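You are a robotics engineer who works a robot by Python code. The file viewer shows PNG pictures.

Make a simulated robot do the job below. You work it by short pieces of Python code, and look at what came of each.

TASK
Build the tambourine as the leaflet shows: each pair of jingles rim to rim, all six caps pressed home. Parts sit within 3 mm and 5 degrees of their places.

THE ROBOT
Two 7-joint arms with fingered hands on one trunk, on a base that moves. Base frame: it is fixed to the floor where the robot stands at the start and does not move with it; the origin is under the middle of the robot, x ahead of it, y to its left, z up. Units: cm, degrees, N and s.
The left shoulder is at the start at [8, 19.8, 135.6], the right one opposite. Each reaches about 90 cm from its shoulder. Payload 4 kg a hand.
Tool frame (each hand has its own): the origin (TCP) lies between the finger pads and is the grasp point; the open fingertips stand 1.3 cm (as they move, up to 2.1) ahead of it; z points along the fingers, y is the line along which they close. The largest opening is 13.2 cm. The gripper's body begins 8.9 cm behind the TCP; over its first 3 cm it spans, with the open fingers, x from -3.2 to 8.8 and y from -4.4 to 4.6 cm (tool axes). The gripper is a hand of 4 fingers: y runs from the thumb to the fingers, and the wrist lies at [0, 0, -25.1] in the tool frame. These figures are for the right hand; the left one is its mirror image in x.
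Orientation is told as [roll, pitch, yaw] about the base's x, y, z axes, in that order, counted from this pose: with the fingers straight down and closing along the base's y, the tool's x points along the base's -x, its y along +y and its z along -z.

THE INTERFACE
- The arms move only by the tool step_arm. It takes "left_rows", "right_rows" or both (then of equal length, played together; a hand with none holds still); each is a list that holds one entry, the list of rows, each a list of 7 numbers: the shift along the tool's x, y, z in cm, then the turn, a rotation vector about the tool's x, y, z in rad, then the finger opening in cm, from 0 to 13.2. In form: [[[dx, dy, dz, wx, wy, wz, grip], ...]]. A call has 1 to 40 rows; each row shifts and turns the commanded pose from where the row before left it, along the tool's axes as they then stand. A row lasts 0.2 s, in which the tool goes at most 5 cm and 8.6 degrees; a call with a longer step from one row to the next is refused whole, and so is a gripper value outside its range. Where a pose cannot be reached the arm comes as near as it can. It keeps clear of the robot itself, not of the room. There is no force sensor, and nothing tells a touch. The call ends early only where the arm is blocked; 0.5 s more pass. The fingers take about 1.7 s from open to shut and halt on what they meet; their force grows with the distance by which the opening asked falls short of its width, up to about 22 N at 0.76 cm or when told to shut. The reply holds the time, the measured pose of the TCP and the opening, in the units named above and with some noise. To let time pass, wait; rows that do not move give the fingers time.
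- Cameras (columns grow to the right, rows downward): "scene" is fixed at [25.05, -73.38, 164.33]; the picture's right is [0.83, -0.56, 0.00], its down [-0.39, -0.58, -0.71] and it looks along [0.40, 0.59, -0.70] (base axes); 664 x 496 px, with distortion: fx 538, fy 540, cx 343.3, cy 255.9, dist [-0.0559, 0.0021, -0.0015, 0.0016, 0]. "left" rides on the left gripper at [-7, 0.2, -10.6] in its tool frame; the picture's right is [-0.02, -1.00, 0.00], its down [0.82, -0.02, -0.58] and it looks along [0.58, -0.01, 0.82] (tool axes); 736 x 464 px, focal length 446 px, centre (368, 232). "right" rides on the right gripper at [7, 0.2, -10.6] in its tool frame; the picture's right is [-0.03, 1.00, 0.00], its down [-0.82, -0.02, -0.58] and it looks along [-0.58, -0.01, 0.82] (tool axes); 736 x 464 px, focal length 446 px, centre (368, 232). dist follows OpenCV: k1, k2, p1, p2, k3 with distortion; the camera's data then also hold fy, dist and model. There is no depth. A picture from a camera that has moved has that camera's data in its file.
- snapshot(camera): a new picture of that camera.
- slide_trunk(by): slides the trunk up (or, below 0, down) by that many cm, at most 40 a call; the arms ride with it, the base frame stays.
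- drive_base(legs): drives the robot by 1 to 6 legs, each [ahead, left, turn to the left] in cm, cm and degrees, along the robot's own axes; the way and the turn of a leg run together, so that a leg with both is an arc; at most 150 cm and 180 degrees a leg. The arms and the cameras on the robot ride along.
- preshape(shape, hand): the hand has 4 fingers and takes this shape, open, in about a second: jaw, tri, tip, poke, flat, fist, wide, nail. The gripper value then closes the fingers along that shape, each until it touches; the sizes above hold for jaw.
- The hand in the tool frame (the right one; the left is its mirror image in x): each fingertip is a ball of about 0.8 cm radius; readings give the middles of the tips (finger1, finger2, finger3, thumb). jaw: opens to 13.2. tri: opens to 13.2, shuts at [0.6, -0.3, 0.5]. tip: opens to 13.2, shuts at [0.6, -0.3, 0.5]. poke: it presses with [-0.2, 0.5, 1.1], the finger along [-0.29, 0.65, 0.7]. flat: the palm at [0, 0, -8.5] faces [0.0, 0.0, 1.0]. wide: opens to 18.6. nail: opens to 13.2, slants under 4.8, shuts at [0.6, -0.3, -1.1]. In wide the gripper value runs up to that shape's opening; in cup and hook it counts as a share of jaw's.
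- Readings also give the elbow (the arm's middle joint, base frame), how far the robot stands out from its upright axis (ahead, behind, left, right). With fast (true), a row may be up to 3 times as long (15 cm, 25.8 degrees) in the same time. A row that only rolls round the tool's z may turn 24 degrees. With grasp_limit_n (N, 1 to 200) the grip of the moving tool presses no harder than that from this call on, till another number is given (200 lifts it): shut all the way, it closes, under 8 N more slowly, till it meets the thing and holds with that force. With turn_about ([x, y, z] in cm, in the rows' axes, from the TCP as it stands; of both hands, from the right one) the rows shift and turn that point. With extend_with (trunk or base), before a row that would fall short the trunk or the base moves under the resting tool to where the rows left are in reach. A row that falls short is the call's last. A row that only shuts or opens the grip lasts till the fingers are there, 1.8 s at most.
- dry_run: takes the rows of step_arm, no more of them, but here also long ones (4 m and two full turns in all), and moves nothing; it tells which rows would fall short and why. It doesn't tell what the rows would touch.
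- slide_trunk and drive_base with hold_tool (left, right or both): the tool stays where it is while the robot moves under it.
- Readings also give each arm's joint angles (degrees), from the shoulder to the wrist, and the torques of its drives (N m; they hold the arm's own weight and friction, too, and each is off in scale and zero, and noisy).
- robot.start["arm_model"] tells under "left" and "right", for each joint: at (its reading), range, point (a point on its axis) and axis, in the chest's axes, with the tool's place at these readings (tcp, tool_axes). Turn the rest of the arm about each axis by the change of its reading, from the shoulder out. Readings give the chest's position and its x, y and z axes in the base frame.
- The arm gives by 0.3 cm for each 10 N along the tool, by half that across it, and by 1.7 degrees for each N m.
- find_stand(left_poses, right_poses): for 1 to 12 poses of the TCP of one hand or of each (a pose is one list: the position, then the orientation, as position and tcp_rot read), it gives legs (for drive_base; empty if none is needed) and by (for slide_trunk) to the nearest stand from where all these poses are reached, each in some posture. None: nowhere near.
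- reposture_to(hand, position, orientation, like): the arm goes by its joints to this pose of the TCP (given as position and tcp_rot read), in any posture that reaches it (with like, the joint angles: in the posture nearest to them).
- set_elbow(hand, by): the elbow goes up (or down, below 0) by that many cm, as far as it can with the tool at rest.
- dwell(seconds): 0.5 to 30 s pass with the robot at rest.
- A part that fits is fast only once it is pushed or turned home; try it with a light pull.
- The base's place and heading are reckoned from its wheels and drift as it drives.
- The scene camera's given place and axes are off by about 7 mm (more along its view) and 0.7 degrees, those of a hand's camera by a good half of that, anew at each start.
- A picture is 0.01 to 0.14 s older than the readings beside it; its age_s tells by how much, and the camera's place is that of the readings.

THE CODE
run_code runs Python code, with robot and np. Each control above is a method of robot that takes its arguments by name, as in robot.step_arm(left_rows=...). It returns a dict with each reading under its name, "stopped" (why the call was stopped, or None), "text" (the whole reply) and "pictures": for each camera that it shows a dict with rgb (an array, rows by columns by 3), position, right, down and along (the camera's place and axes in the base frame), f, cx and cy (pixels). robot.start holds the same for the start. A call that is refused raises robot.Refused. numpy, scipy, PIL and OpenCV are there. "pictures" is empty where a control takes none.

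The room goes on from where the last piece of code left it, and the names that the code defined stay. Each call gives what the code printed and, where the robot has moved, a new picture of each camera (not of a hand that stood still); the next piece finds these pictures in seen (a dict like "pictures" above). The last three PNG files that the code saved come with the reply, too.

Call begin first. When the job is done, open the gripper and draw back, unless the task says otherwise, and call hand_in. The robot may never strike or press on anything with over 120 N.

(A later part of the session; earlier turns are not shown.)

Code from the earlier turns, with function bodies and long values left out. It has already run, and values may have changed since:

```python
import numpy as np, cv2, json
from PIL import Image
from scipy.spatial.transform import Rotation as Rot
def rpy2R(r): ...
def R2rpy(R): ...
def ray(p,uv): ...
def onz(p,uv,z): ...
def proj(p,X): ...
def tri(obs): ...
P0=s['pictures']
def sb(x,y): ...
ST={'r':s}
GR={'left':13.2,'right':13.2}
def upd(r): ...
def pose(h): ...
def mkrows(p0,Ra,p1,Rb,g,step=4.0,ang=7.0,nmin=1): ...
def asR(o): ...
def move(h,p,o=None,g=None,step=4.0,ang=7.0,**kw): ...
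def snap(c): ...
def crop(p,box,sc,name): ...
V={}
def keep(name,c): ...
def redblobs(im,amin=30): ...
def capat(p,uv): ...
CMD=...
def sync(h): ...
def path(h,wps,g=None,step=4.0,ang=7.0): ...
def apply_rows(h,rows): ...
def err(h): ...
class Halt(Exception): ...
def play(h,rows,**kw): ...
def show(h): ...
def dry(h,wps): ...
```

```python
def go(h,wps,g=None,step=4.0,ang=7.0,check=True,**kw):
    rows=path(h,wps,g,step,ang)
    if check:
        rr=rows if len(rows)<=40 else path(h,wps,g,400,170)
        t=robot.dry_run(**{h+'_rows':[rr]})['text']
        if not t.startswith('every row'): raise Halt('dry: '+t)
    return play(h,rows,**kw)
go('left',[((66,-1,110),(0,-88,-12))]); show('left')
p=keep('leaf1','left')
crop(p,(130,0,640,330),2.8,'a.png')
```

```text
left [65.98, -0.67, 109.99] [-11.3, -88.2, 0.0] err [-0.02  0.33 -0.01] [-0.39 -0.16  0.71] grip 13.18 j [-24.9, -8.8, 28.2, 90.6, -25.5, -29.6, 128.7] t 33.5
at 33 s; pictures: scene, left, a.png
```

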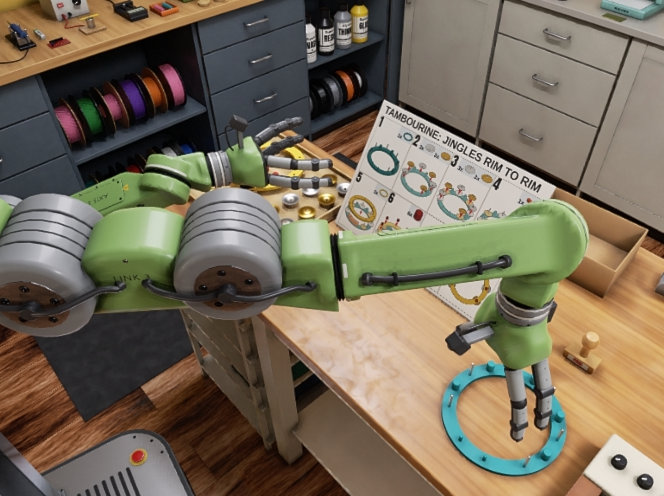

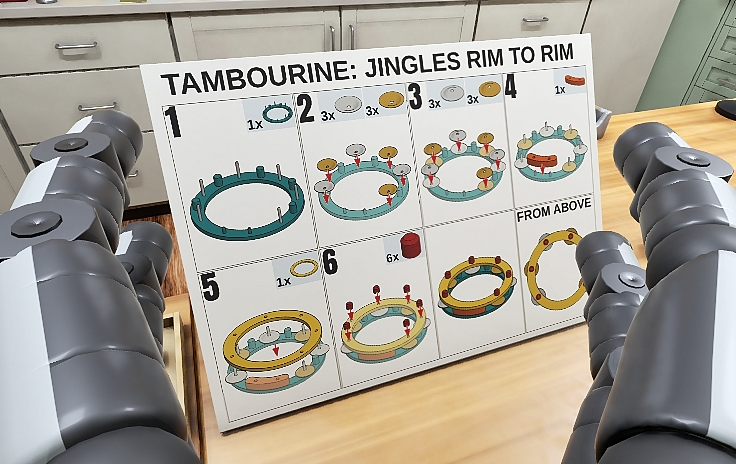

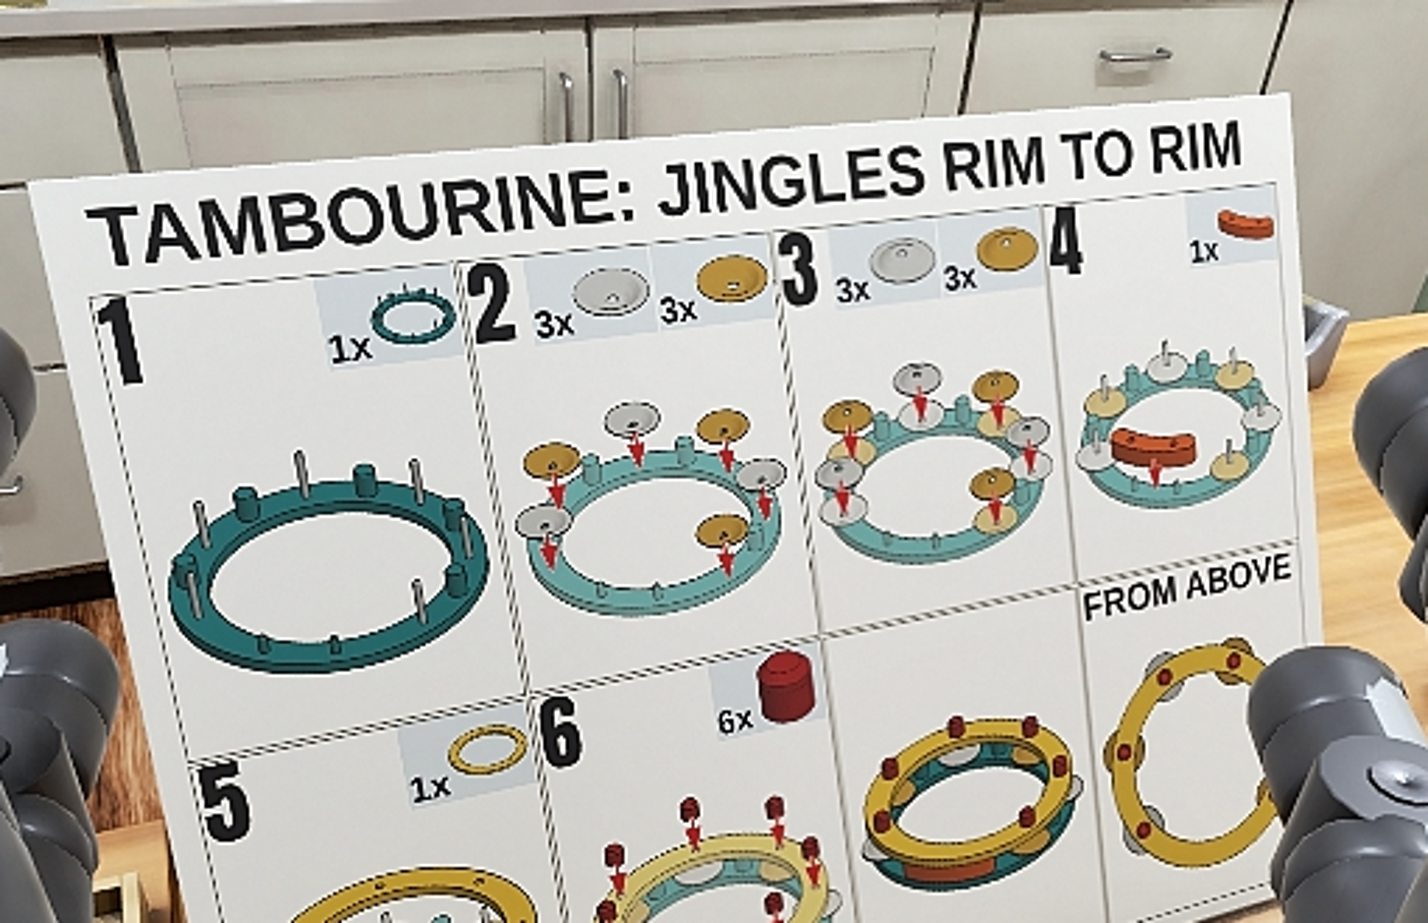

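```python
pl=P0['left']; pr=P0['right']; ps=P0['scene']
print('base pts')
print(tri([(pl,(530,198)),(ps,(138,457))]))
for z in (15,20,25,30):
    print(z,[onz(pl,uv,z) for uv in [(370,215),(372,280),(385,300),(570,200),(560,250),(545,285),(530,198)]])
    print('   ',[onz(ps,uv,z) for uv in [(42,472),(120,434),(145,429),(165,440),(190,490),(138,457)]])
print('cart/table edge',[onz(pl,uv,79) for uv in [(180,229),(595,183)]],[onz(ps,uv,79) for uv in [(231,285),(435,496)]])
print('leg foot',[onz(ps,uv,0) for uv in [(288,463),(272,452),(205,372),(300,450)]])
print('floor right cam',[onz(pr,uv,0) for uv in [(420,32),(440,28),(460,17)]])
crop(ps,(0,250,400,496),3,'a.png')
```

```text
base pts
(array([20.78, -3.25, 43.95]), [28.125225022317547, 22.121693061521267])
15 [array([ 2.81, 22.63, 15.  ]), array([-19.32,  21.46,  15.  ]), array([-27.07,  17.38,  15.  ]), array([  8.54, -27.46,  15.  ]), array([ -7.25, -29.27,  15.  ]), array([-19.99, -28.43,  15.  ]), array([  8.88, -17.28,  15.  ])]
    [array([-10.84,  28.24,  15.  ]), array([12.28, 27.43, 15.  ]), array([19.25, 24.83, 15.  ]), array([23.03, 18.08, 15.  ]), array([23.29,  0.01, 15.  ]), array([14.38, 17.39, 15.  ])]
20 [array([ 6.07, 22.73, 20.  ]), array([-14.91,  21.62,  20.  ]), array([-22.26,  17.76,  20.  ]), array([ 11.5 , -24.75,  20.  ]), array([ -3.47, -26.47,  20.  ]), array([-15.55, -25.66,  20.  ]), array([ 11.82, -15.1 ,  20.  ])]
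    [array([-9.64, 24.84, 20.  ]), array([12.71, 24.05, 20.  ]), array([19.44, 21.54, 20.  ]), array([23.1 , 15.02, 20.  ]), array([23.35, -2.45, 20.  ]), array([14.74, 14.35, 20.  ])]
25 [array([ 9.33, 22.83, 25.  ]), array([-10.5 ,  21.79,  25.  ]), array([-17.44,  18.13,  25.  ]), array([ 14.46, -22.03,  25.  ]), array([  0.32, -23.66,  25.  ]), array([-11.1, -22.9,  25. ]), array([ 14.76, -12.92,  25.  ])]
    [array([-8.44, 21.44, 25.  ]), array([13.13, 20.68, 25.  ]), array([19.63, 18.25, 25.  ]), array([23.17, 11.96, 25.  ]), array([23.41, -4.9 , 25.  ]), array([15.1 , 11.31, 25.  ])]
30 [array([12.59, 22.94, 30.  ]), array([-6.09, 21.95, 30.  ]), array([-12.63,  18.51,  30.  ]), array([ 17.42, -19.32,  30.  ]), array([  4.1 , -20.85,  30.  ]), array([ -6.65, -20.14,  30.  ]), array([ 17.71, -10.74,  30.  ])]
    [array([-7.24, 18.04, 30.  ]), array([13.56, 17.3 , 30.  ]), array([19.83, 14.97, 30.  ]), array([23.24,  8.9 , 30.  ]), array([23.47, -7.36, 30.  ]), array([15.45,  8.27, 30.  ])]
cart/table edge [array([42.65, 40.54, 79.  ]), array([48.09,  5.68, 79.  ])] [array([49.03,  4.95, 79.  ]), array([ 55.71, -53.92,  79.  ])]
leg foot [array([52.54, -1.82,  0.  ]), array([50.12,  4.22,  0.  ]), array([44.73, 44.21,  0.  ]), array([57.94, -0.21,  0.  ])]
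floor right cam [array([51.63, -1.27,  0.  ]), array([50.88,  3.3 ,  0.  ]), array([48.68,  7.69,  0.  ])]
at 33 s; pictures: a.png
```

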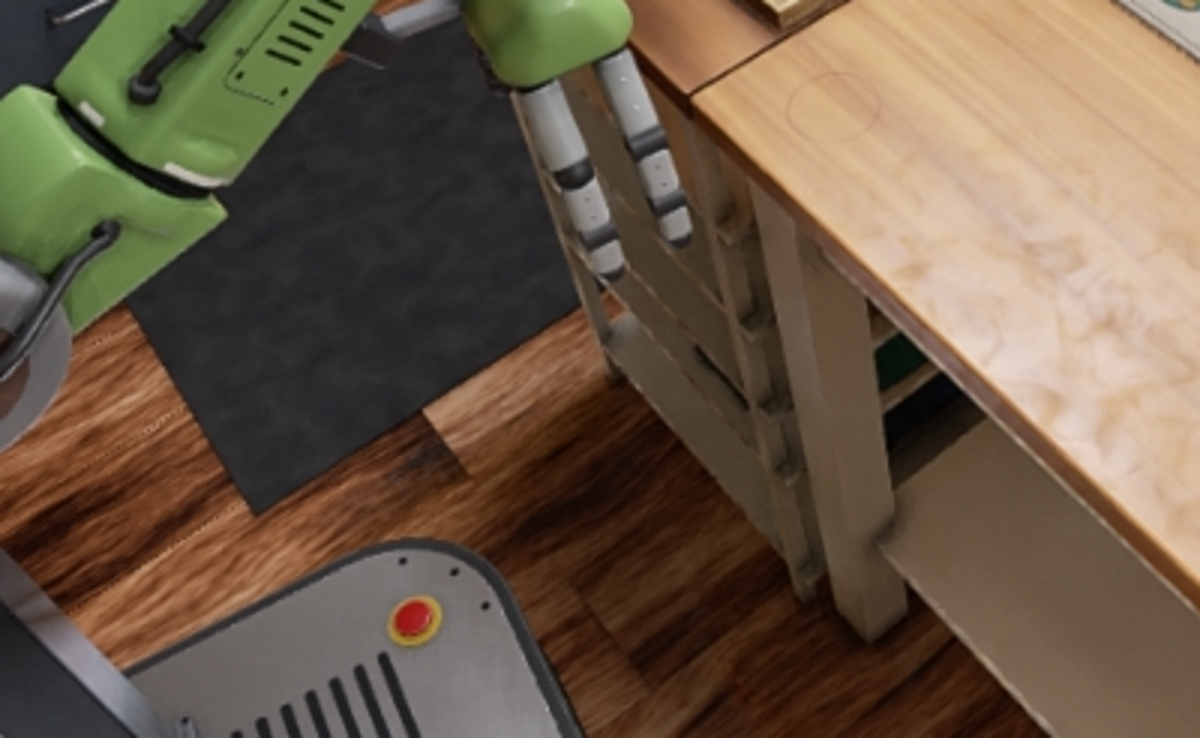

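```python
go('left',[((58,10,112),(0,-60,-10)),((56,25,112),(0,-35,0))]); show('left')
print(dry('right',[((50,-38,112),(0,-35,-15)),((42,-38,112),(0,-35,-20))]))
go('right',[((50,-38,112),(0,-35,-15)),((42,-38,112),(0,-35,-20))]); show('right')
r=upd(robot.slide_trunk(by=-16,hold_tool='both')); print(r['text'])
```

```text
left [55.59, 25.0, 112.04] [-0.2, -35.3, 0.5] err [-0.41 -0.    0.04] [-0.16 -0.3   0.38] grip 13.18 j [9.3, -21.3, 74.8, 82.9, 50.0, -126.3, 128.5] t 36.3
every row is in reach
right [41.63, -38.13, 112.39] [0.2, -35.0, -20.1] err [-0.37 -0.13  0.39] [ 0.15 -0.06  0.01] grip 13.17 j [34.0, -34.6, 69.4, 108.7, 134.4, 140.3, 27.3] t 39.3
time_s: 41.3
left_position: [55.68, 25.16, 112.08]
left_tcp_rot: [-0.2, -35.4, 0.5]
left_grip_width: 13.18
left_shape: jaw
left_fingertips: [[-1.73, 7.37, 0.52], [1.76, 7.46, 0.49], [1.86, -7.45, 0.5], [-1.8, -7.43, 0.51]]
left_joint angles: [9.2, -18.4, 72.8, 84.1, 52.3, -129.9, 131.1]
left_joint torques: [0.73, 10.31, 10.26, 3.95, 0.18, 0.47, -0.11]
left_elbow: [18.33, 21.34, 112.22]
right_position: [41.67, -38.19, 112.55]
right_tcp_rot: [0.2, -35.0, -20.1]
right_grip_width: 13.17
right_shape: jaw
right_fingertips: [[1.8, 7.34, 0.57], [-1.86, 7.37, 0.5], [-1.82, -7.4, 0.53], [1.78, -7.39, 0.49]]
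right_joint angles: [34.1, -33.2, 71.0, 108.0, 131.0, 145.0, 24.0]
right_joint torques: [0.09, 5.06, 9.69, 5.23, 0.1, -0.29, -0.01]
right_elbow: [11.2, -21.89, 109.63]
right hand out of reach, approached as far as the arm can: row 1
trunk travel left (down, up): [-76.0, 8.0]
robot x, y, heading: [0.18, -0.07, 0.0]
stands out: [58.7, 27.5, 33.5, 46.9]
chest position: [0.09, -0.15, 135.08]
chest axes: [[1.0, 0.0, -0.0014], [0.0, 1.0, 0.0001], [0.0014, -0.0001, 1.0]]
at 41 s; pictures: scene, right, left
```

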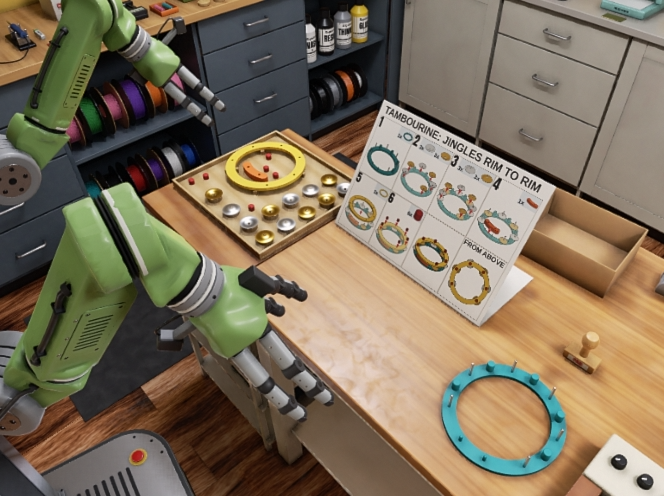

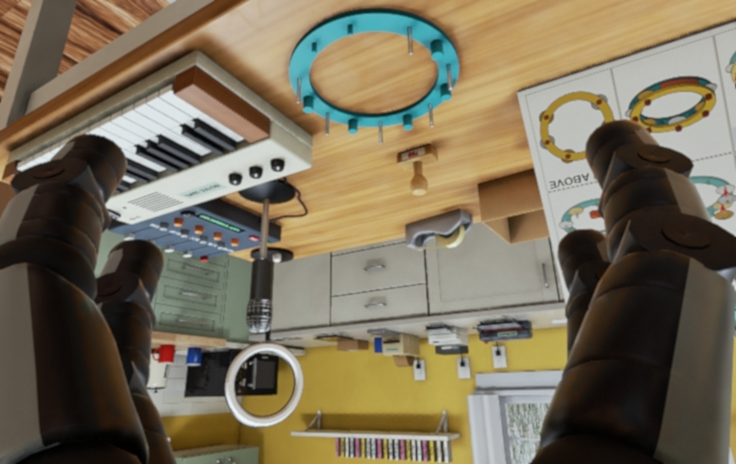

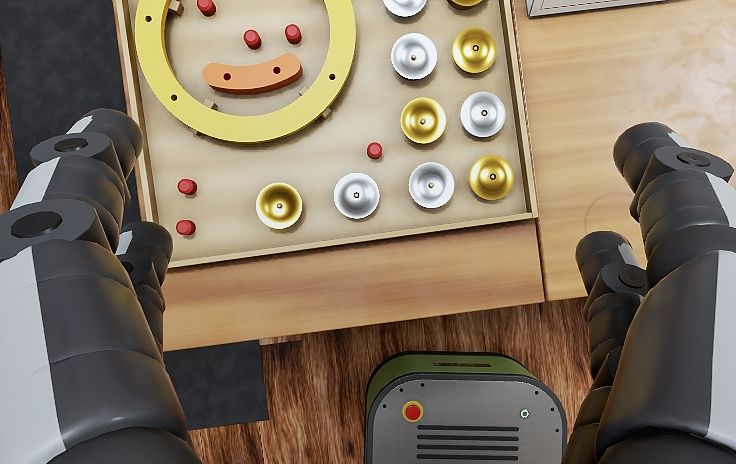

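```python
keep('t2','left'); keep('r1','right')
def trunk(by):
    z0=ST['r']['chest position'][2]
    r=upd(robot.slide_trunk(by=by))
    for h in CMD: CMD[h][0]=CMD[h][0]+np.array([0,0,by])
    print('chest',z0,r['chest position'],r['trunk travel left (down, up)']); show('left'); show('right')
trunk(-14)
for w in [((30,-50,102),(0,-35,-55)),((22,-55,102),(0,-35,-70)),((36,-42,106),(0,-50,-35))]:
    print(dry('right',[w]))
```

```text
chest 135.08 [0.14, 0.01, 121.36] [-62.0, 22.0]
left [55.51, 25.13, 98.16] [-0.2, -35.4, 0.5] err [-0.49  0.13  0.16] [-0.16 -0.4   0.38] grip 13.18 j [9.2, -18.1, 71.7, 84.9, 52.3, -130.0, 131.1] t 43.6
right [41.72, -38.12, 98.55] [0.2, -35.0, -20.1] err [-0.28 -0.12  0.55] [ 0.15 -0.06  0.01] grip 13.17 j [34.1, -32.5, 69.5, 108.8, 130.9, 145.1, 23.9] t 43.6
every row is in reach
every row is in reach
every row is in reach
at 44 s; pictures: scene, right, left
```

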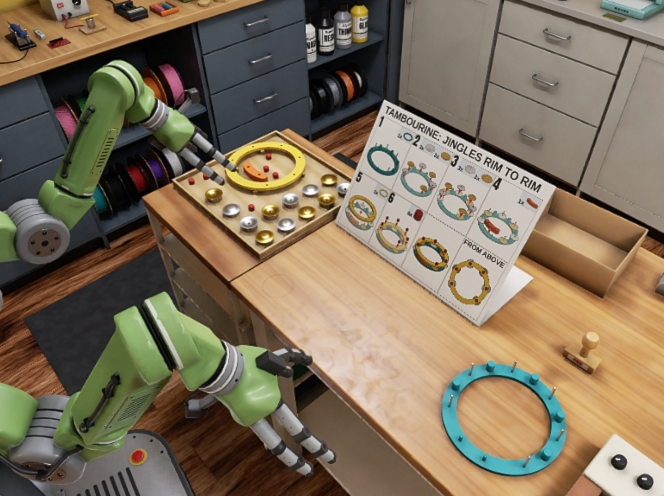

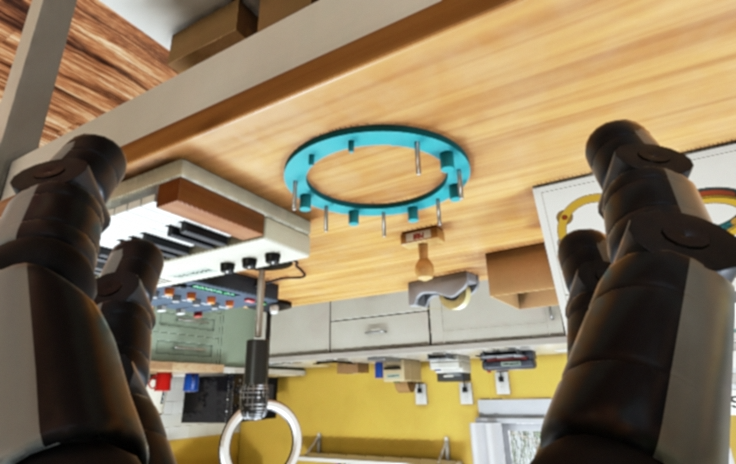

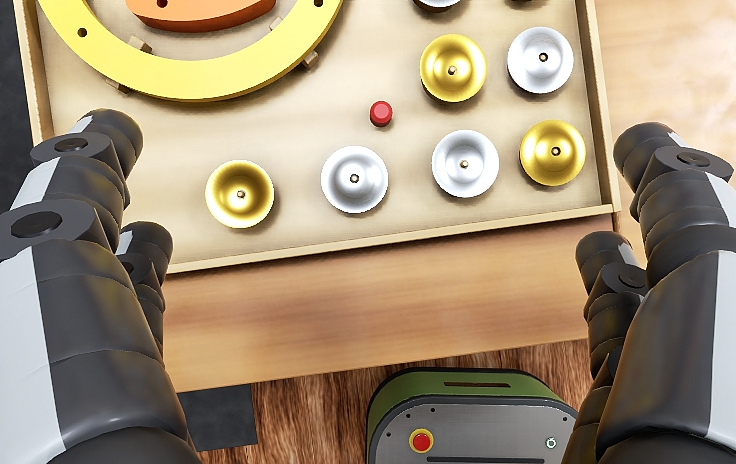

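```python
keep('t3','left'); keep('r2','right')
go('right',[((22,-55,102),(0,-35,-70))]); show('right'); print(ST['r']['stands out'])
for nm,pts in [('t2',[(165,350),(545,302),(600,297)]),('t3',[(180,392),(585,338)])]:
    print([onz(V[nm],uv,79) for uv in pts])
print([onz(V['t2'],(435,351),z) for z in (5,10,15,20,25)])
print([onz(V['t3'],(450,368),z) for z in (5,10,15,20,25)])
print(tri([(V['t2'],(412,410)),(V['t3'],(421,440))]))
```

```text
right [21.75, -55.48, 102.3] [0.2, -35.0, -70.1] err [-0.25 -0.48  0.3 ] [ 0.06 -0.15  0.01] grip 13.17 j [68.4, -35.4, 80.3, 103.6, 117.5, 149.9, 29.4] t 46.1
[58.7, 27.5, 33.5, 60.9]
[array([42.38, 45.04, 79.  ]), array([48.28,  6.17, 79.  ]), array([48.94,  0.45, 79.  ])]
[array([43.2 , 37.81, 79.  ]), array([47.74,  8.82, 79.  ])]
[array([23.37,  4.52,  5.  ]), array([24.69,  5.39, 10.  ]), array([26.01,  6.26, 15.  ]), array([27.33,  7.14, 20.  ]), array([28.66,  8.01, 25.  ])]
[array([23.05,  3.09,  5.  ]), array([24.56,  4.14, 10.  ]), array([26.07,  5.18, 15.  ]), array([27.57,  6.23, 20.  ]), array([29.08,  7.27, 25.  ])]
(array([17.28, 13.33, 29.91]), [0.46511298364429315, 0.5808575121270511])
at 46 s; pictures: scene, right
```

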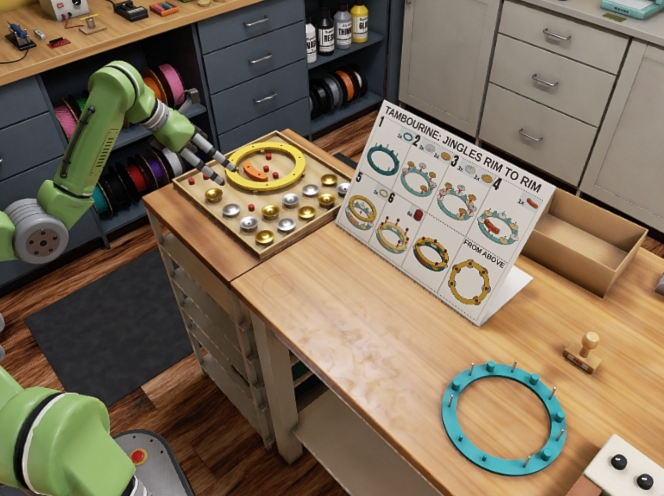

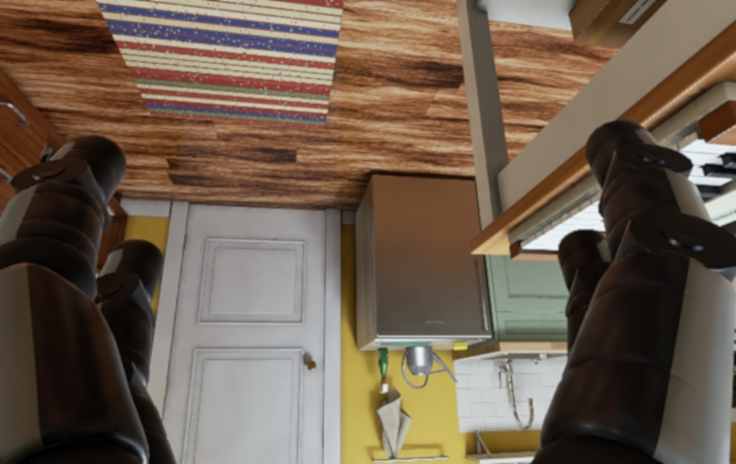

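```python
def Rz(a): return Rot.from_euler('z',a,degrees=True).as_matrix()
def odo(): return np.array(ST['r']['robot x, y, heading'],float)
def drive(legs,**kw):
    o0=odo(); r=upd(robot.drive_base(legs=legs,**kw)); o1=odo()
    D=Rz(o1[2]-o0[2])
    for h in CMD:
        CMD[h]=[D@(CMD[h][0]-[o0[0],o0[1],0])+[o1[0],o1[1],0], D@CMD[h][1]]
    if r.get('stopped'): print(r['text']); raise Halt(r['stopped'])
    return r
def drive_to(x,y,hd):
    o=odo(); legs=[]
    if abs(hd-o[2])>0.8: legs.append([0,0,float(hd-o[2])]); h=hd
    else: h=o[2]
    d=Rz(-h)@[x-o[0],y-o[1],0]; legs.append([float(d[0]),float(d[1]),0])
    return drive(legs)
HD=8.7
E=np.array([48.35,5.7,0]); U=Rz(HD)[:,0]; W=Rz(HD)[:,1]
def T(u,v,z=0): return E+u*U+v*W+[0,0,z]
def toT(X): X=np.array(X); return np.stack([(X-E)@U,(X-E)@W,X[...,2]],-1)
SA=T(-32,-8); SB=T(-32,-64); print(SA,SB)
r=drive_to(SA[0],SA[1],HD); print(odo()); show('left'); show('right')
```

```text
[17.93 -7.05  0.  ] [ 26.4 -62.4   0. ]
[18.1  -7.18  8.3 ]
left [69.37, 26.13, 98.15] [-0.2, -35.2, 9.1] err [-0.35  0.44  0.15] [-0.13 -0.22  0.68] grip 13.18 j [9.2, -18.2, 70.6, 85.4, 51.6, -128.9, 130.3] t 48.8
right [48.04, -58.4, 102.16] [0.1, -35.0, -61.5] err [ 0.42 -0.02  0.16] [ 0.04 -0.07  0.26] grip 13.17 j [68.3, -35.5, 80.3, 103.7, 117.4, 149.9, 29.4] t 48.8
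at 49 s; pictures: scene, right, left
```

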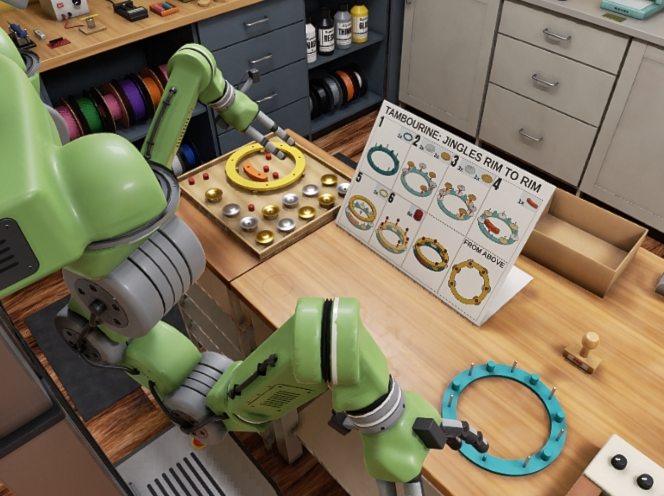

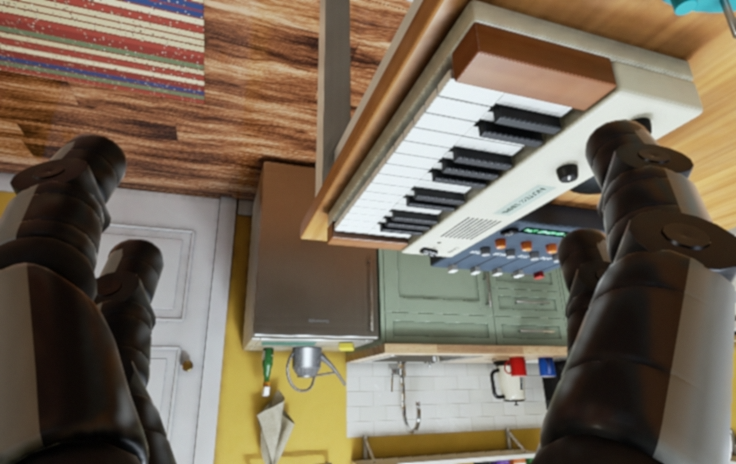

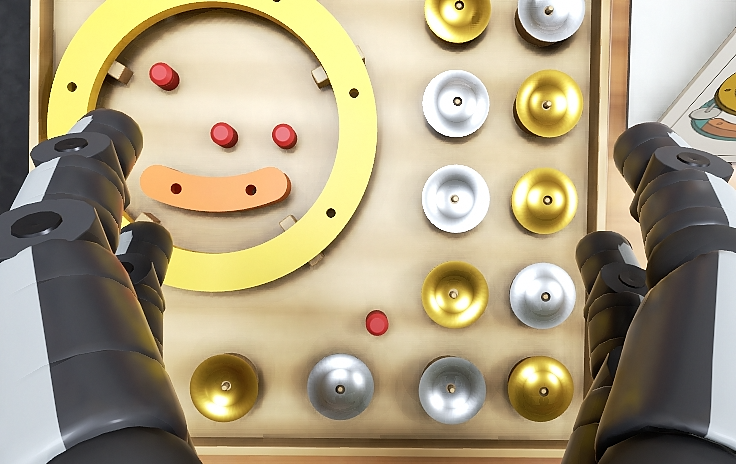

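```python
def O(yaw=0,pitch=0,roll=0): return rpy2R((roll,pitch,yaw+HD))
CAL=[]
def calshot():
    p=keep('c%d'%len(CAL),'left'); CAL.append(p); return p
calshot()
views=[(T(26,26,98),O(0,-35)),(T(24,18,95),O(20,-25)),(T(30,24,96),O(0,-5)),(T(28,18,96),O(-40,-10)),(T(24,18,96),O(-80,-10)),(T(18,20,96),O(-130,0)),(T(14,22,96),O(-180,0)),(T(18,26,94),O(-180,-10))]
for p_,o_ in views:
    try:
        go('left',[(p_,o_)]); robot.dwell(seconds=0.5); upd(robot.dwell(seconds=0.5)); calshot(); show('left')
    except Halt as e: print('H',e)
def montage(ims,name,cols=3,sc=0.66):
    ims=[cv2.resize(i,None,fx=sc,fy=sc,interpolation=cv2.INTER_AREA if sc<1 else cv2.INTER_CUBIC) for i in ims]
    while len(ims)%cols: ims.append(np.zeros_like(ims[0]))
    Image.fromarray(np.vstack([np.hstack(ims[i:i+cols]) for i in range(0,len(ims),cols)])).save(name)
montage([p['rgb'] for p in CAL],'a.png')
```

```text
left [69.67, 36.05, 97.94] [-0.3, -35.1, 9.6] err [-0.45  0.72 -0.06] [-0.23 -0.14  0.73] grip 13.18 j [23.1, -8.2, 67.3, 76.1, 58.4, -127.4, 119.7] t 51.0
left [69.18, 27.44, 95.02] [-0.3, -25.5, 29.5] err [-0.17  0.32  0.02] [ 0.01 -0.57  0.67] grip 13.18 j [4.5, -14.9, 75.9, 70.2, 43.4, -135.2, 153.4] t 53.4
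left [73.94, 34.38, 96.07] [-0.3, -5.3, 9.4] err [-0.43  0.42  0.07] [-0.25 -0.34  0.67] grip 13.18 j [14.2, 24.9, 64.9, 27.7, 61.2, -147.3, 136.9] t 56.3
left [73.02, 28.27, 96.08] [-0.1, -10.1, -30.5] err [-0.29  0.54  0.08] [-0.14 -0.04  0.78] grip 13.18 j [11.4, 13.0, 74.2, 32.7, 69.4, -148.8, 104.2] t 59.1
left [69.1, 27.6, 96.17] [0.5, -10.3, -70.5] err [-0.25  0.48  0.17] [-0.12 -0.56  0.89] grip 13.18 j [13.5, 7.7, 83.8, 25.6, 80.3, -158.2, 71.5] t 61.8
H dry: left hand would fall short: row 6, 7, 8 (row 6: joint 3, 6 at its end (1 is at the shoulder); short by 0.4 cm and 2.0 degrees; the last pose is in reach with the trunk moved by 5.0 cm; with extend_with the robot looks for a place from which the rows are in reach)
left fingertips at the last pose, as now bent (base frame): [[68.2, 23.3, 95.7], [70.0, 26.4, 95.7], [57.2, 33.9, 95.6], [55.4, 30.8, 95.6]]
H dry: left hand would fall short: row 7, 8, 9, 10, 11, 12, 13, 14, 15 (row 7: joint 3, 6 at its end (1 is at the shoulder); short by 0.7 cm and 5.0 degrees; the last pose is in reach with the trunk moved by 5.0 cm; with extend_with the robot looks for a place from which the rows are in reach)
left fingertips at the last pose, as now bent (base frame): [[57.9, 22.3, 95.6], [61.4, 22.9, 95.7], [59.0, 37.5, 95.6], [55.5, 36.9, 95.6]]
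left [61.73, 34.48, 94.36] [0.0, -9.9, -170.6] err [-0.48  0.36  0.36] [ 0.02 -0.1   0.7 ] grip 13.18 j [18.0, 5.9, 92.0, 11.1, 72.1, -165.0, -33.2] t 66.3
at 66 s; pictures: scene, left, a.png
```

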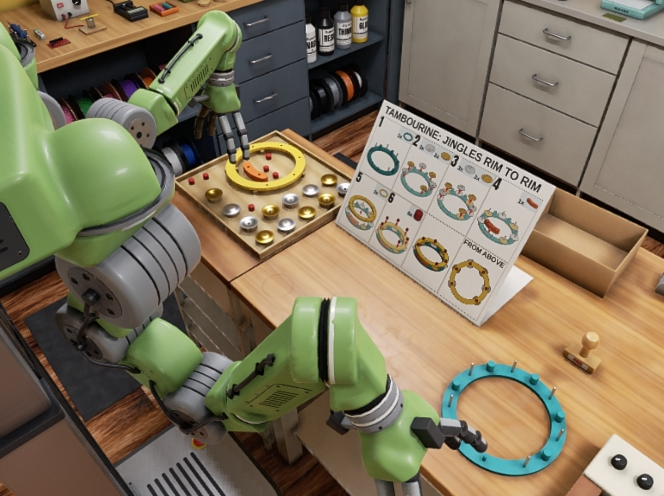

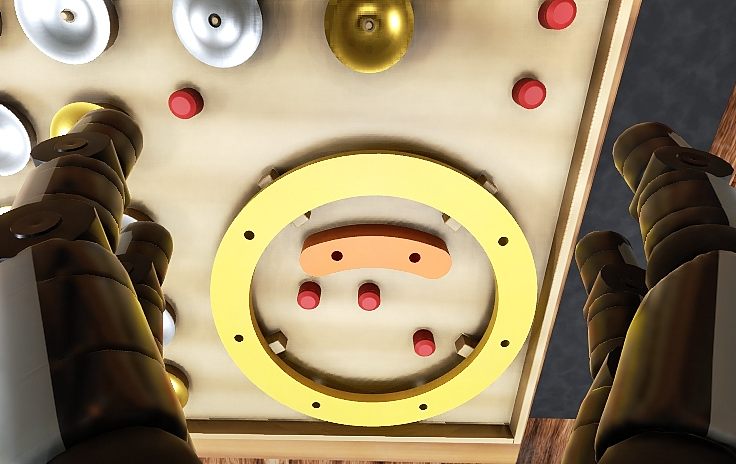

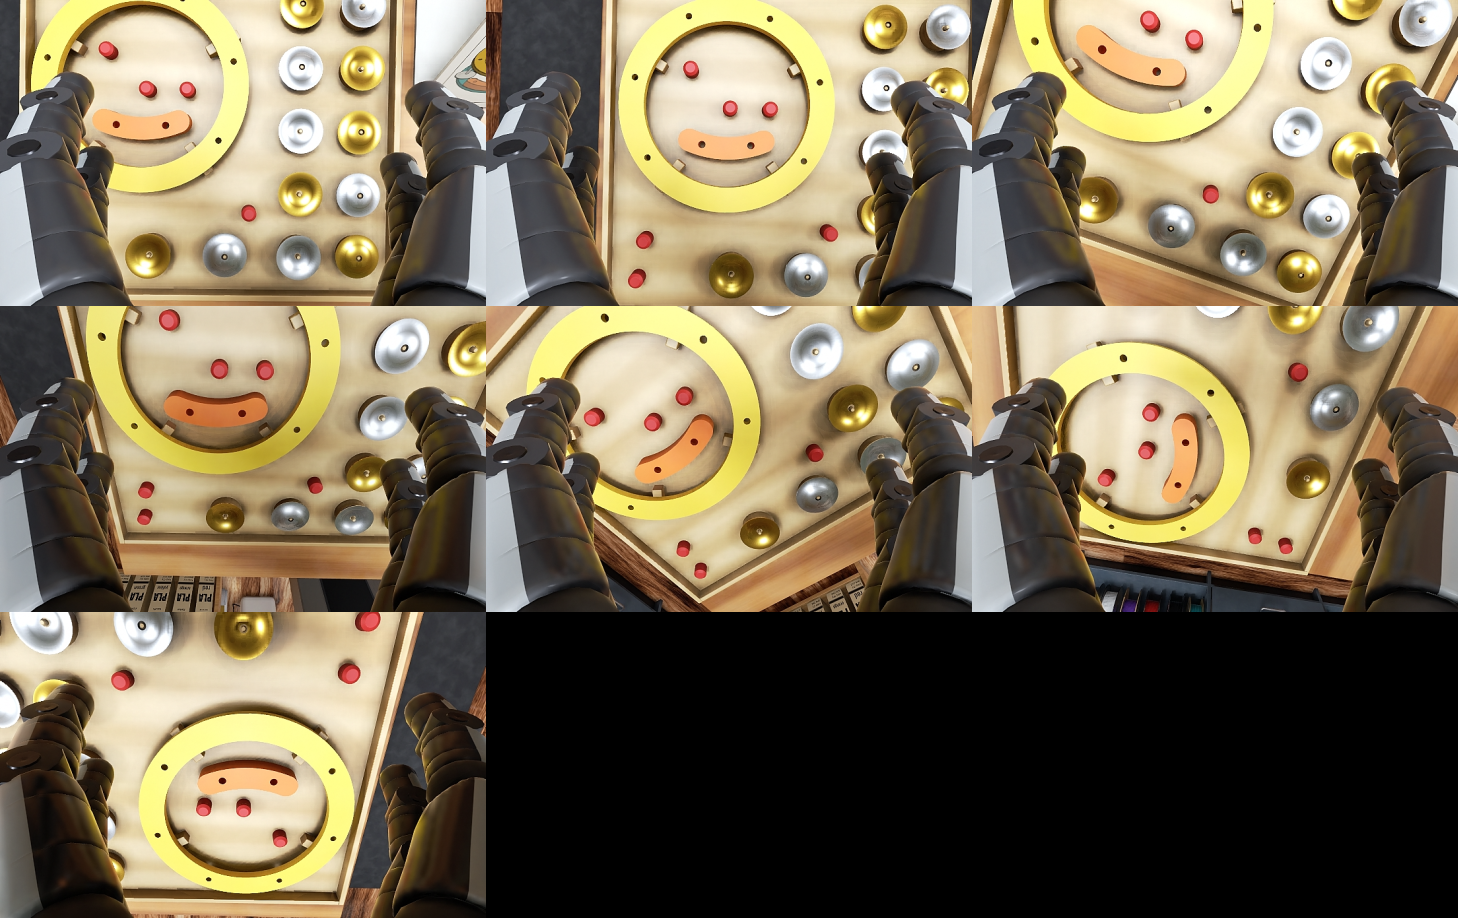

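```python
def fixcmd(h,e,a):
    CMD[h]=[CMD[h][0]+np.array(e),Rot.from_rotvec(np.radians(a)).as_matrix()@CMD[h][1]]
fixcmd('left',(-0.35,0.45,0.1),(-0.1,-0.3,0.7))
trunk(6)
views=[(T(22,24,96),O(-135,-5)),(T(22,26,93),O(-180,0)),(T(24,30,95),O(-225,0)),(T(26,32,96),O(-265,0)),(T(24,26,96),O(-180,-15)),(T(26,18,94),O(-90,0))]
for p_,o_ in views:
    try:
        go('left',[(p_,o_)]); upd(robot.dwell(seconds=0.7)); calshot(); show('left')
    except Halt as e: print('H',e)
montage([p['rgb'] for p in CAL[7:]],'a.png')
```

```text
chest 123.39 [18.25, -6.98, 129.04] [-70.4, 13.6]
left [61.83, 34.46, 100.21] [0.1, -9.9, -170.6] err [-0.03 -0.11  0.11] [0.02 0.19 0.02] grip 13.18 j [17.9, 6.5, 92.6, 9.6, 71.2, -164.2, -34.0] t 67.6
right [47.96, -58.37, 108.31] [0.2, -35.0, -61.6] err [0.34 0.01 0.31] [ 0.08 -0.14  0.21] grip 13.17 j [68.5, -32.5, 73.8, 107.5, 117.0, 150.5, 28.9] t 67.6
left [66.29, 32.66, 96.25] [0.3, -4.7, -126.4] err [-0.18 -0.09  0.25] [ 0.06 -0.42 -0.07] grip 13.18 j [16.5, 6.5, 86.2, 12.5, 57.0, -140.6, -6.3] t 70.7
left [66.09, 34.67, 93.29] [-0.1, 0.1, -171.2] err [-0.07 -0.06  0.29] [ 0.11 -0.08  0.1 ] grip 13.18 j [17.4, 2.0, 75.4, 31.9, 54.3, -140.6, -52.9] t 73.2
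left [67.43, 38.92, 95.24] [0.0, 0.0, 143.7] err [-0.11 -0.07  0.24] [ 0.  0. -0.] grip 13.18 j [21.0, 14.2, 63.2, 34.8, 59.4, -146.9, -96.6] t 75.8
left [68.96, 41.21, 96.27] [0.3, 0.1, 103.7] err [-0.25 -0.05  0.27] [-0.17  0.27 -0.  ] grip 13.18 j [22.3, 23.9, 51.6, 37.5, 61.1, -149.1, -136.1] t 78.0
left [68.04, 34.88, 96.09] [-0.1, -14.9, -171.3] err [-0.1  -0.15  0.09] [ 0.11 -0.08 -0.03] grip 13.18 j [14.7, 30.4, 62.7, 7.9, 61.4, -154.4, -40.3] t 81.8
left [71.23, 27.44, 94.3] [0.1, 0.1, -81.3] err [-0.1   0.01  0.3 ] [ 0.11 -0.08 -0.  ] grip 13.18 j [7.2, 9.8, 82.7, 12.4, 48.5, -132.3, 41.2] t 85.6
at 86 s; pictures: scene, right, left, a.png
```

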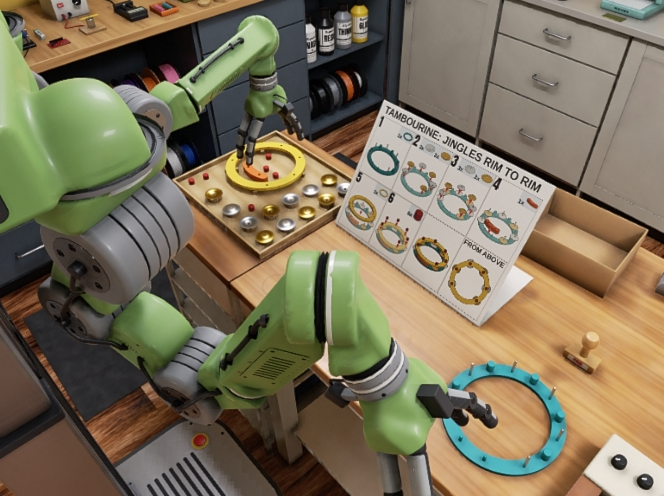

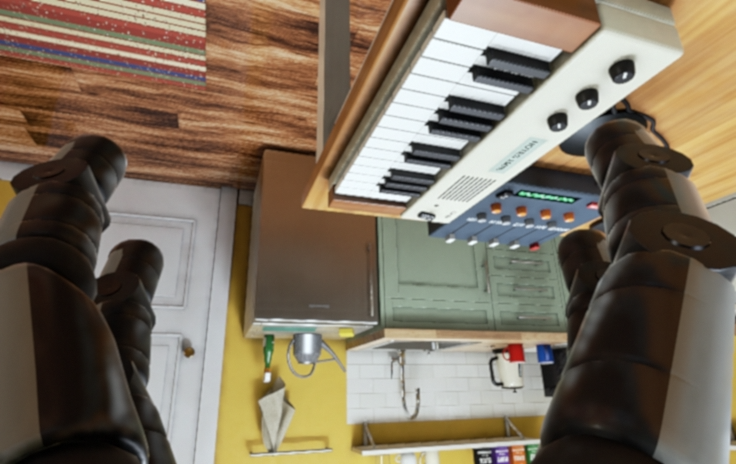

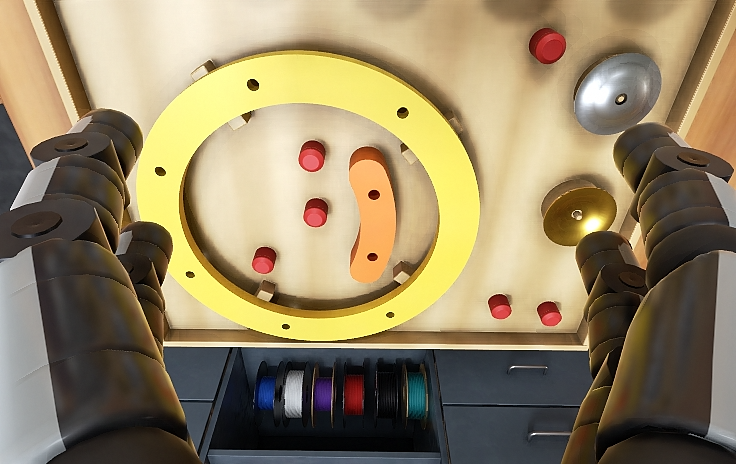

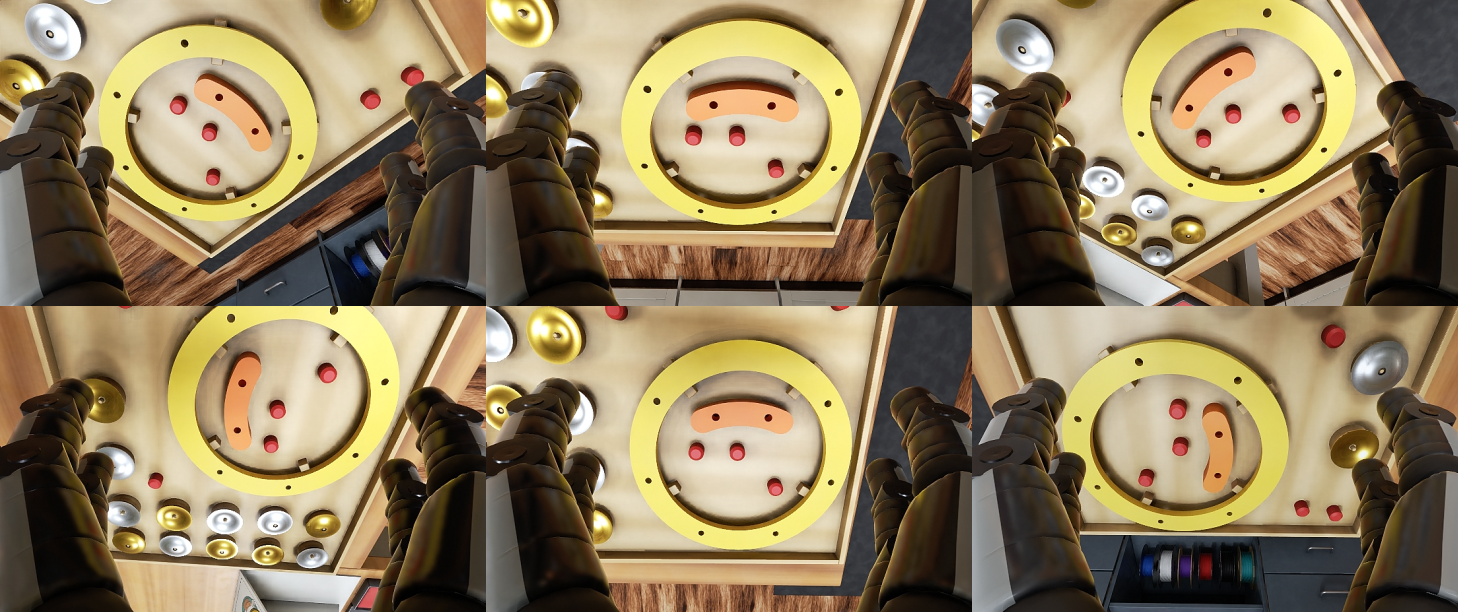

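```python
from scipy.optimize import least_squares
from scipy import ndimage as ndi
def holes(im):
    # dark blobs enclosed by yellow or orange
    f=im.astype(float); R_=f[...,0]
    out=[]
    bg=cv2.medianBlur(im[...,0],31).astype(float)
    m=(R_<0.68*bg)&(bg>150)
    lab,n=ndi.label(m)
    for i,sl in enumerate(ndi.find_objects(lab)):
        mm=lab[sl]==i+1; a=mm.sum()
        if a<12 or a>400: continue
        y0,y1,x0,x1=sl[0].start-4,sl[0].stop+4,sl[1].start-4,sl[1].stop+4
        if y0<0 or x0<0 or y1>im.shape[0] or x1>im.shape[1]: continue
        M=lab[y0:y1,x0:x1]==i+1
        ring=ndi.binary_dilation(M,iterations=4)&~ndi.binary_dilation(M,iterations=2)
        c=f[y0:y1,x0:x1][ring]
        if c[:,0].std()>14 or (c[:,0]-c[:,2]).mean()<80: continue
        b=np.median(c[:,0]); lo=np.percentile(R_[y0:y1,x0:x1][M],80)
        w=np.clip((b-8-R_[y0:y1,x0:x1])/(b-8-lo),0,1)*ndi.binary_dilation(M,iterations=2)
        cy,cx=ndi.center_of_mass(w); out.append((cx+x0,cy+y0,w.sum()))
    return np.array(out)
H=[holes(p['rgb']) for p in CAL]
print([len(h) for h in H]); print(H[-1]); print(H[8])
last=[(402,112),(252,85),(160,171),(189,274),(286,326),(389,315),(373,195),(372,257)]
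X0=np.array([onz(CAL[-1],uv,z) for uv,z in zip(last,[82.3]*6+[81.8]*2)])
def assoc(X0,th=25):
    obs=[]
    for i,p in enumerate(CAL):
        uv=proj(p,X0)
        for j in range(len(X0)):
            d=np.linalg.norm(H[i][:,:2]-uv[j],axis=1); k=d.argmin()
            if d[k]<th: obs.append((i,j,H[i][k,:2]))
    return obs
obs=assoc(X0); print(len(obs))
X1=np.array([tri([(CAL[i],uv) for i,jj,uv in obs if jj==j])[0] for j in range(8)]); print(X1)
obs=assoc(X1,15); print(len(obs))
def camT(p): return np.array(p['position'],float),np.stack([p['right'],p['down'],p['along']],1)
def withcam(p,pos,Rc,f=None):
    q=dict(p); q['position']=pos; q['right'],q['down'],q['along']=Rc.T
    if f: q['f']=f
    return q
def orth(R): u,_,vt=np.linalg.svd(R); return u@vt
def corr(p,m,d=None):
    pos,Rc=camT(p); Rc=orth(Rc)
    pos=pos+Rc@m[:3]; Rc=Rc@Rot.from_rotvec(np.radians(m[3:6])).as_matrix()
    if d is not None: pos=pos+d[:3]; Rc=Rot.from_rotvec(np.radians(d[3:])).as_matrix()@Rc
    return withcam(p,pos,Rc,p['f']*(1+m[6]) if len(m)>6 else None)
n=len(CAL)
for usef in (0,1):
    def res(x):
        m=x[:7].copy(); m[6]*=usef; X=x[7:31].reshape(8,3); D=x[31:].reshape(n,6)
        cs=[corr(CAL[i],m,D[i]) for i in range(n)]
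        r=[(proj(cs[i],X[j])-uv)/0.3 for i,j,uv in obs]
        return np.concatenate([np.concatenate(r),(D/[.07,.07,.07,.1,.1,.1]).ravel(),x[:7]/[.4,.4,.4,.5,.5,.5,.02]])
    so=least_squares(res,np.r_[np.zeros(7),X1.ravel(),np.zeros(6*n)])
    x=so.x; C=np.linalg.inv(so.jac.T@so.jac)
    print('mount',np.round(x[:7],3).tolist(),'sd',np.round(np.sqrt(np.diag(C))[:7],3).tolist(),'rms px',0.3*np.sqrt(np.mean(so.fun[:2*len(obs)]**2)))
    print(toT(x[7:31].reshape(8,3))); print(x[31:].reshape(n,6).std(0))
    if usef==0: MOUNT={'left':x[:6].copy()}; XH=x[7:31].reshape(8,3).copy(); DCAL=x[31:].reshape(n,6).copy()
```

```text
[7, 9, 6, 8, 6, 7, 8, 10, 8, 8, 10, 8, 8]
[[252.53  84.42 113.76]
 [402.29 112.38 104.75]
 [159.77 171.    77.56]
 [373.55 194.38  91.98]
 [371.95 256.52  67.5 ]
 [189.71 274.17  47.11]
 [389.78 314.47  37.8 ]
 [285.34 326.16  34.31]]
[[244.01 134.91 102.29]
 [534.25 139.39  97.54]
 [344.31 158.71 116.47]
 [432.22 160.02 114.28]
 [239.77 251.16  57.79]
 [526.77 254.82  55.47]
 [324.73 319.47  39.56]
 [436.21 320.69  38.  ]]
91
[[69.44 28.5  81.84]
 [77.31 28.4  81.8 ]
 [82.37 34.46 81.8 ]
 [81.12 42.23 81.82]
 [74.36 46.16 81.83]
 [66.94 43.54 81.87]
 [69.98 33.87 81.6 ]
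 [69.2  38.63 81.6 ]]
91
mount [-0.302, 0.056, -0.39, -0.417, 0.106, -0.015, 0.0] sd [0.05, 0.061, 0.185, 0.065, 0.114, 0.213, 0.02] rms px 0.053920964737610884
[[24.25 19.39 82.47]
 [31.95 18.11 82.46]
 [37.88 23.19 82.47]
 [37.81 31.   82.46]
 [31.77 35.96 82.46]
 [24.1  34.52 82.47]
 [25.6  24.58 82.22]
 [25.55 29.36 82.22]]
[0.03 0.05 0.07 0.03 0.05 0.04]
mount [-0.302, 0.057, -0.387, -0.416, 0.106, -0.015, -0.0] sd [0.05, 0.065, 0.192, 0.069, 0.114, 0.213, 0.004] rms px 0.05397334792672844
[[24.25 19.39 82.47]
 [31.95 18.11 82.46]
 [37.88 23.19 82.47]
 [37.81 31.   82.46]
 [31.78 35.96 82.47]
 [24.1  34.53 82.47]
 [25.6  24.58 82.23]
 [25.55 29.36 82.22]]
[0.03 0.05 0.07 0.03 0.05 0.04]
at 86 s; pictures: none, as the robot has not moved
```

```python
def cam(p,h='left'): return corr(p,MOUNT[h])
CC=[corr(CAL[i],MOUNT['left'],DCAL[i]) for i in range(n)]
def samp(im,uv):
    uv=np.asarray(uv); sh=uv.shape[:-1]
    f=im.astype(np.float32)
    o=cv2.remap(f,uv[...,0].astype(np.float32).reshape(-1,sh[-1]),uv[...,1].astype(np.float32).reshape(-1,sh[-1]),cv2.INTER_LINEAR,borderMode=cv2.BORDER_REPLICATE)
    return o.reshape(*sh,-1)
def circ(c,r,N=None,n=120):
    t=np.linspace(0,2*np.pi,n,endpoint=False)
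    if N is None: a,b=np.array([1.,0,0]),np.array([0,1.,0])
    else:
        N=N/np.linalg.norm(N); a=np.cross([0,1,0],N) if abs(N[1])<.9 else np.cross([1,0,0],N); a/=np.linalg.norm(a); b=np.cross(N,a)
    return np.array(c)+r*(np.outer(np.cos(t),a)+np.outer(np.sin(t),b))
def normals(uv):
    t=np.roll(uv,-1,0)-np.roll(uv,1,0); nn=np.stack([t[:,1],-t[:,0]],1); nn/=np.linalg.norm(nn,axis=1)[:,None]
    if ((uv-uv.mean(0))*nn).sum()<0: nn=-nn
    return nn
def edges(im,uv,nn,w=4,sign=None):
    s_=np.arange(-w-1,w+1.01,0.25)
    P=uv[:,None]+s_[None,:,None]*nn[:,None]
    I=samp(im,P); I=ndi.gaussian_filter1d(I,2.0,axis=1)
    G=np.gradient(I,axis=1)*4
    g=np.linalg.norm(G,axis=2) if sign is None else np.clip(G@np.array(sign,float),0,None)
    g[:,:4]=0; g[:,-4:]=0
    k=g.argmax(1); ii=np.arange(len(k)); k=np.clip(k,1,len(s_)-2)
    a,b,c=g[ii,k-1],g[ii,k],g[ii,k+1]; dd=np.where((a-2*b+c)<-1e-6,0.5*(a-c)/(a-2*b+c-1e-9),0)
    off=s_[k]+0.25*np.clip(dd,-1,1)
    ok=(uv[:,0]>3)&(uv[:,0]<im.shape[1]-4)&(uv[:,1]>3)&(uv[:,1]<im.shape[0]-4)&(abs(off)<w-0.2)
    return uv+off[:,None]*nn,b*ok
def draw(p,curves,name,box=None,sc=3,pts=()):
    im=p['rgb']; box=box or (0,0,im.shape[1],im.shape[0]); x0,y0,x1,y1=[int(v) for v in box]
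    x0=max(x0,0);y0=max(y0,0);x1=min(x1,im.shape[1]);y1=min(y1,im.shape[0])
    I=cv2.resize(im[y0:y1,x0:x1],None,fx=sc,fy=sc,interpolation=cv2.INTER_CUBIC).copy()
    for cv in curves:
        q=(np.atleast_2d(proj(p,cv))-[x0,y0]+0.5)*sc-0.5
        for a in q: cv2.circle(I,(int(round(a[0])),int(round(a[1]))),1,(255,0,255),-1)
    for a in pts:
        a=(np.array(a)-[x0,y0]+0.5)*sc-0.5; cv2.circle(I,(int(round(a[0])),int(round(a[1]))),1,(0,255,0),-1)
    if name: Image.fromarray(I).save(name)
    return I
# finger mask for the open jaw
FM=np.zeros((464,736),np.uint8)
cv2.fillPoly(FM,[np.array([(0,195),(25,150),(85,102),(130,105),(150,135),(135,215),(175,225),(172,340),(205,464),(0,464)]),np.array([(736,160),(660,115),(610,125),(610,220),(572,235),(580,400),(560,464),(736,464)])],1)
def vis(uv,FM_=None):
    FM_=FM if FM_ is None else FM_
    u=np.clip(uv[:,0].round().astype(int),0,735); v=np.clip(uv[:,1].round().astype(int),0,463)
    return FM_[v,u]==0
def fitcirc(cs,c,r,ws=(6,3,2),fixr=False,fixz=False,mask=None):
    x=np.r_[c,r]
    for w in ws:
        D=[]
        for p in cs:
            uv=proj(p,circ(x[:3],x[3])); nn=normals(uv); e,g=edges(p['rgb'],uv,nn,w); ok=(g>8)&vis(uv,mask)
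            if ok.sum()>30: D.append((p,e,nn,ok))
        x0=x.copy()
        def f(y):
            return np.concatenate([(((proj(p,circ(y[:3],y[3]))-e)*nn).sum(1))[ok] for p,e,nn,ok in D]+[[1e3*fixr*(y[3]-r),1e3*fixz*(y[2]-c[2])]])
        so=least_squares(f,x,loss='cauchy',f_scale=0.5); x=so.x
    return x,np.median(abs(so.fun)),len(D)
J0=[(457,8),(551,10),(456,103),(549,103),(455,199),(544,201),(455,294),(543,296),(224,387),(340,387),(452,391),(541,390)]
JN=['Gd','Sc','Sd','Gc','Sc','Gd','Gc','Sd','Gc','Sd','Sc','Gd']
JG=[]
for uv,nm in zip(J0,JN):
    c=onz(CC[0],uv,82.3 if nm[1]=='c' else 81.8)
    x,m,k=fitcirc(CC[:3],c,2.2,(6,4)); x,m,k=fitcirc(CC,x[:3],x[3],(4,3,2))
    JG.append(x); print(nm,toT(x[:3]),round(x[3],3),round(m,2),k)
JG=np.array(JG)
draw(CC[0],[circ(x[:3],x[3],n=40) for x in JG],'a.png',(170,0,620,440),3);
draw(CC[2],[circ(x[:3],x[3],n=40) for x in JG],'b.png',(150,0,736,464),2.5);
```

```text
Gd [37.97 11.43 81.6 ] 2.211 0.16 8
Sc [38.02  5.41 82.1 ] 2.221 0.21 5
Sd [31.73 11.37 81.63] 2.217 0.18 7
Gc [31.8   5.32 82.09] 2.219 0.17 6
Sc [25.41 11.3  82.1 ] 2.218 0.18 9
Gd [25.47  5.26 81.62] 2.213 0.15 4
Gc [19.15 11.17 82.09] 2.209 0.24 8
Sd [19.14  5.21 81.63] 2.219 0.18 5
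Gc [12.71 26.04 82.11] 2.206 0.18 10
Sd [12.78 18.51 81.6 ] 2.211 0.21 10
Sc [12.85 11.17 82.07] 2.221 0.21 7
Gd [12.91  5.13 81.61] 2.221 0.16 3
at 86 s; pictures: a.png, b.png
```

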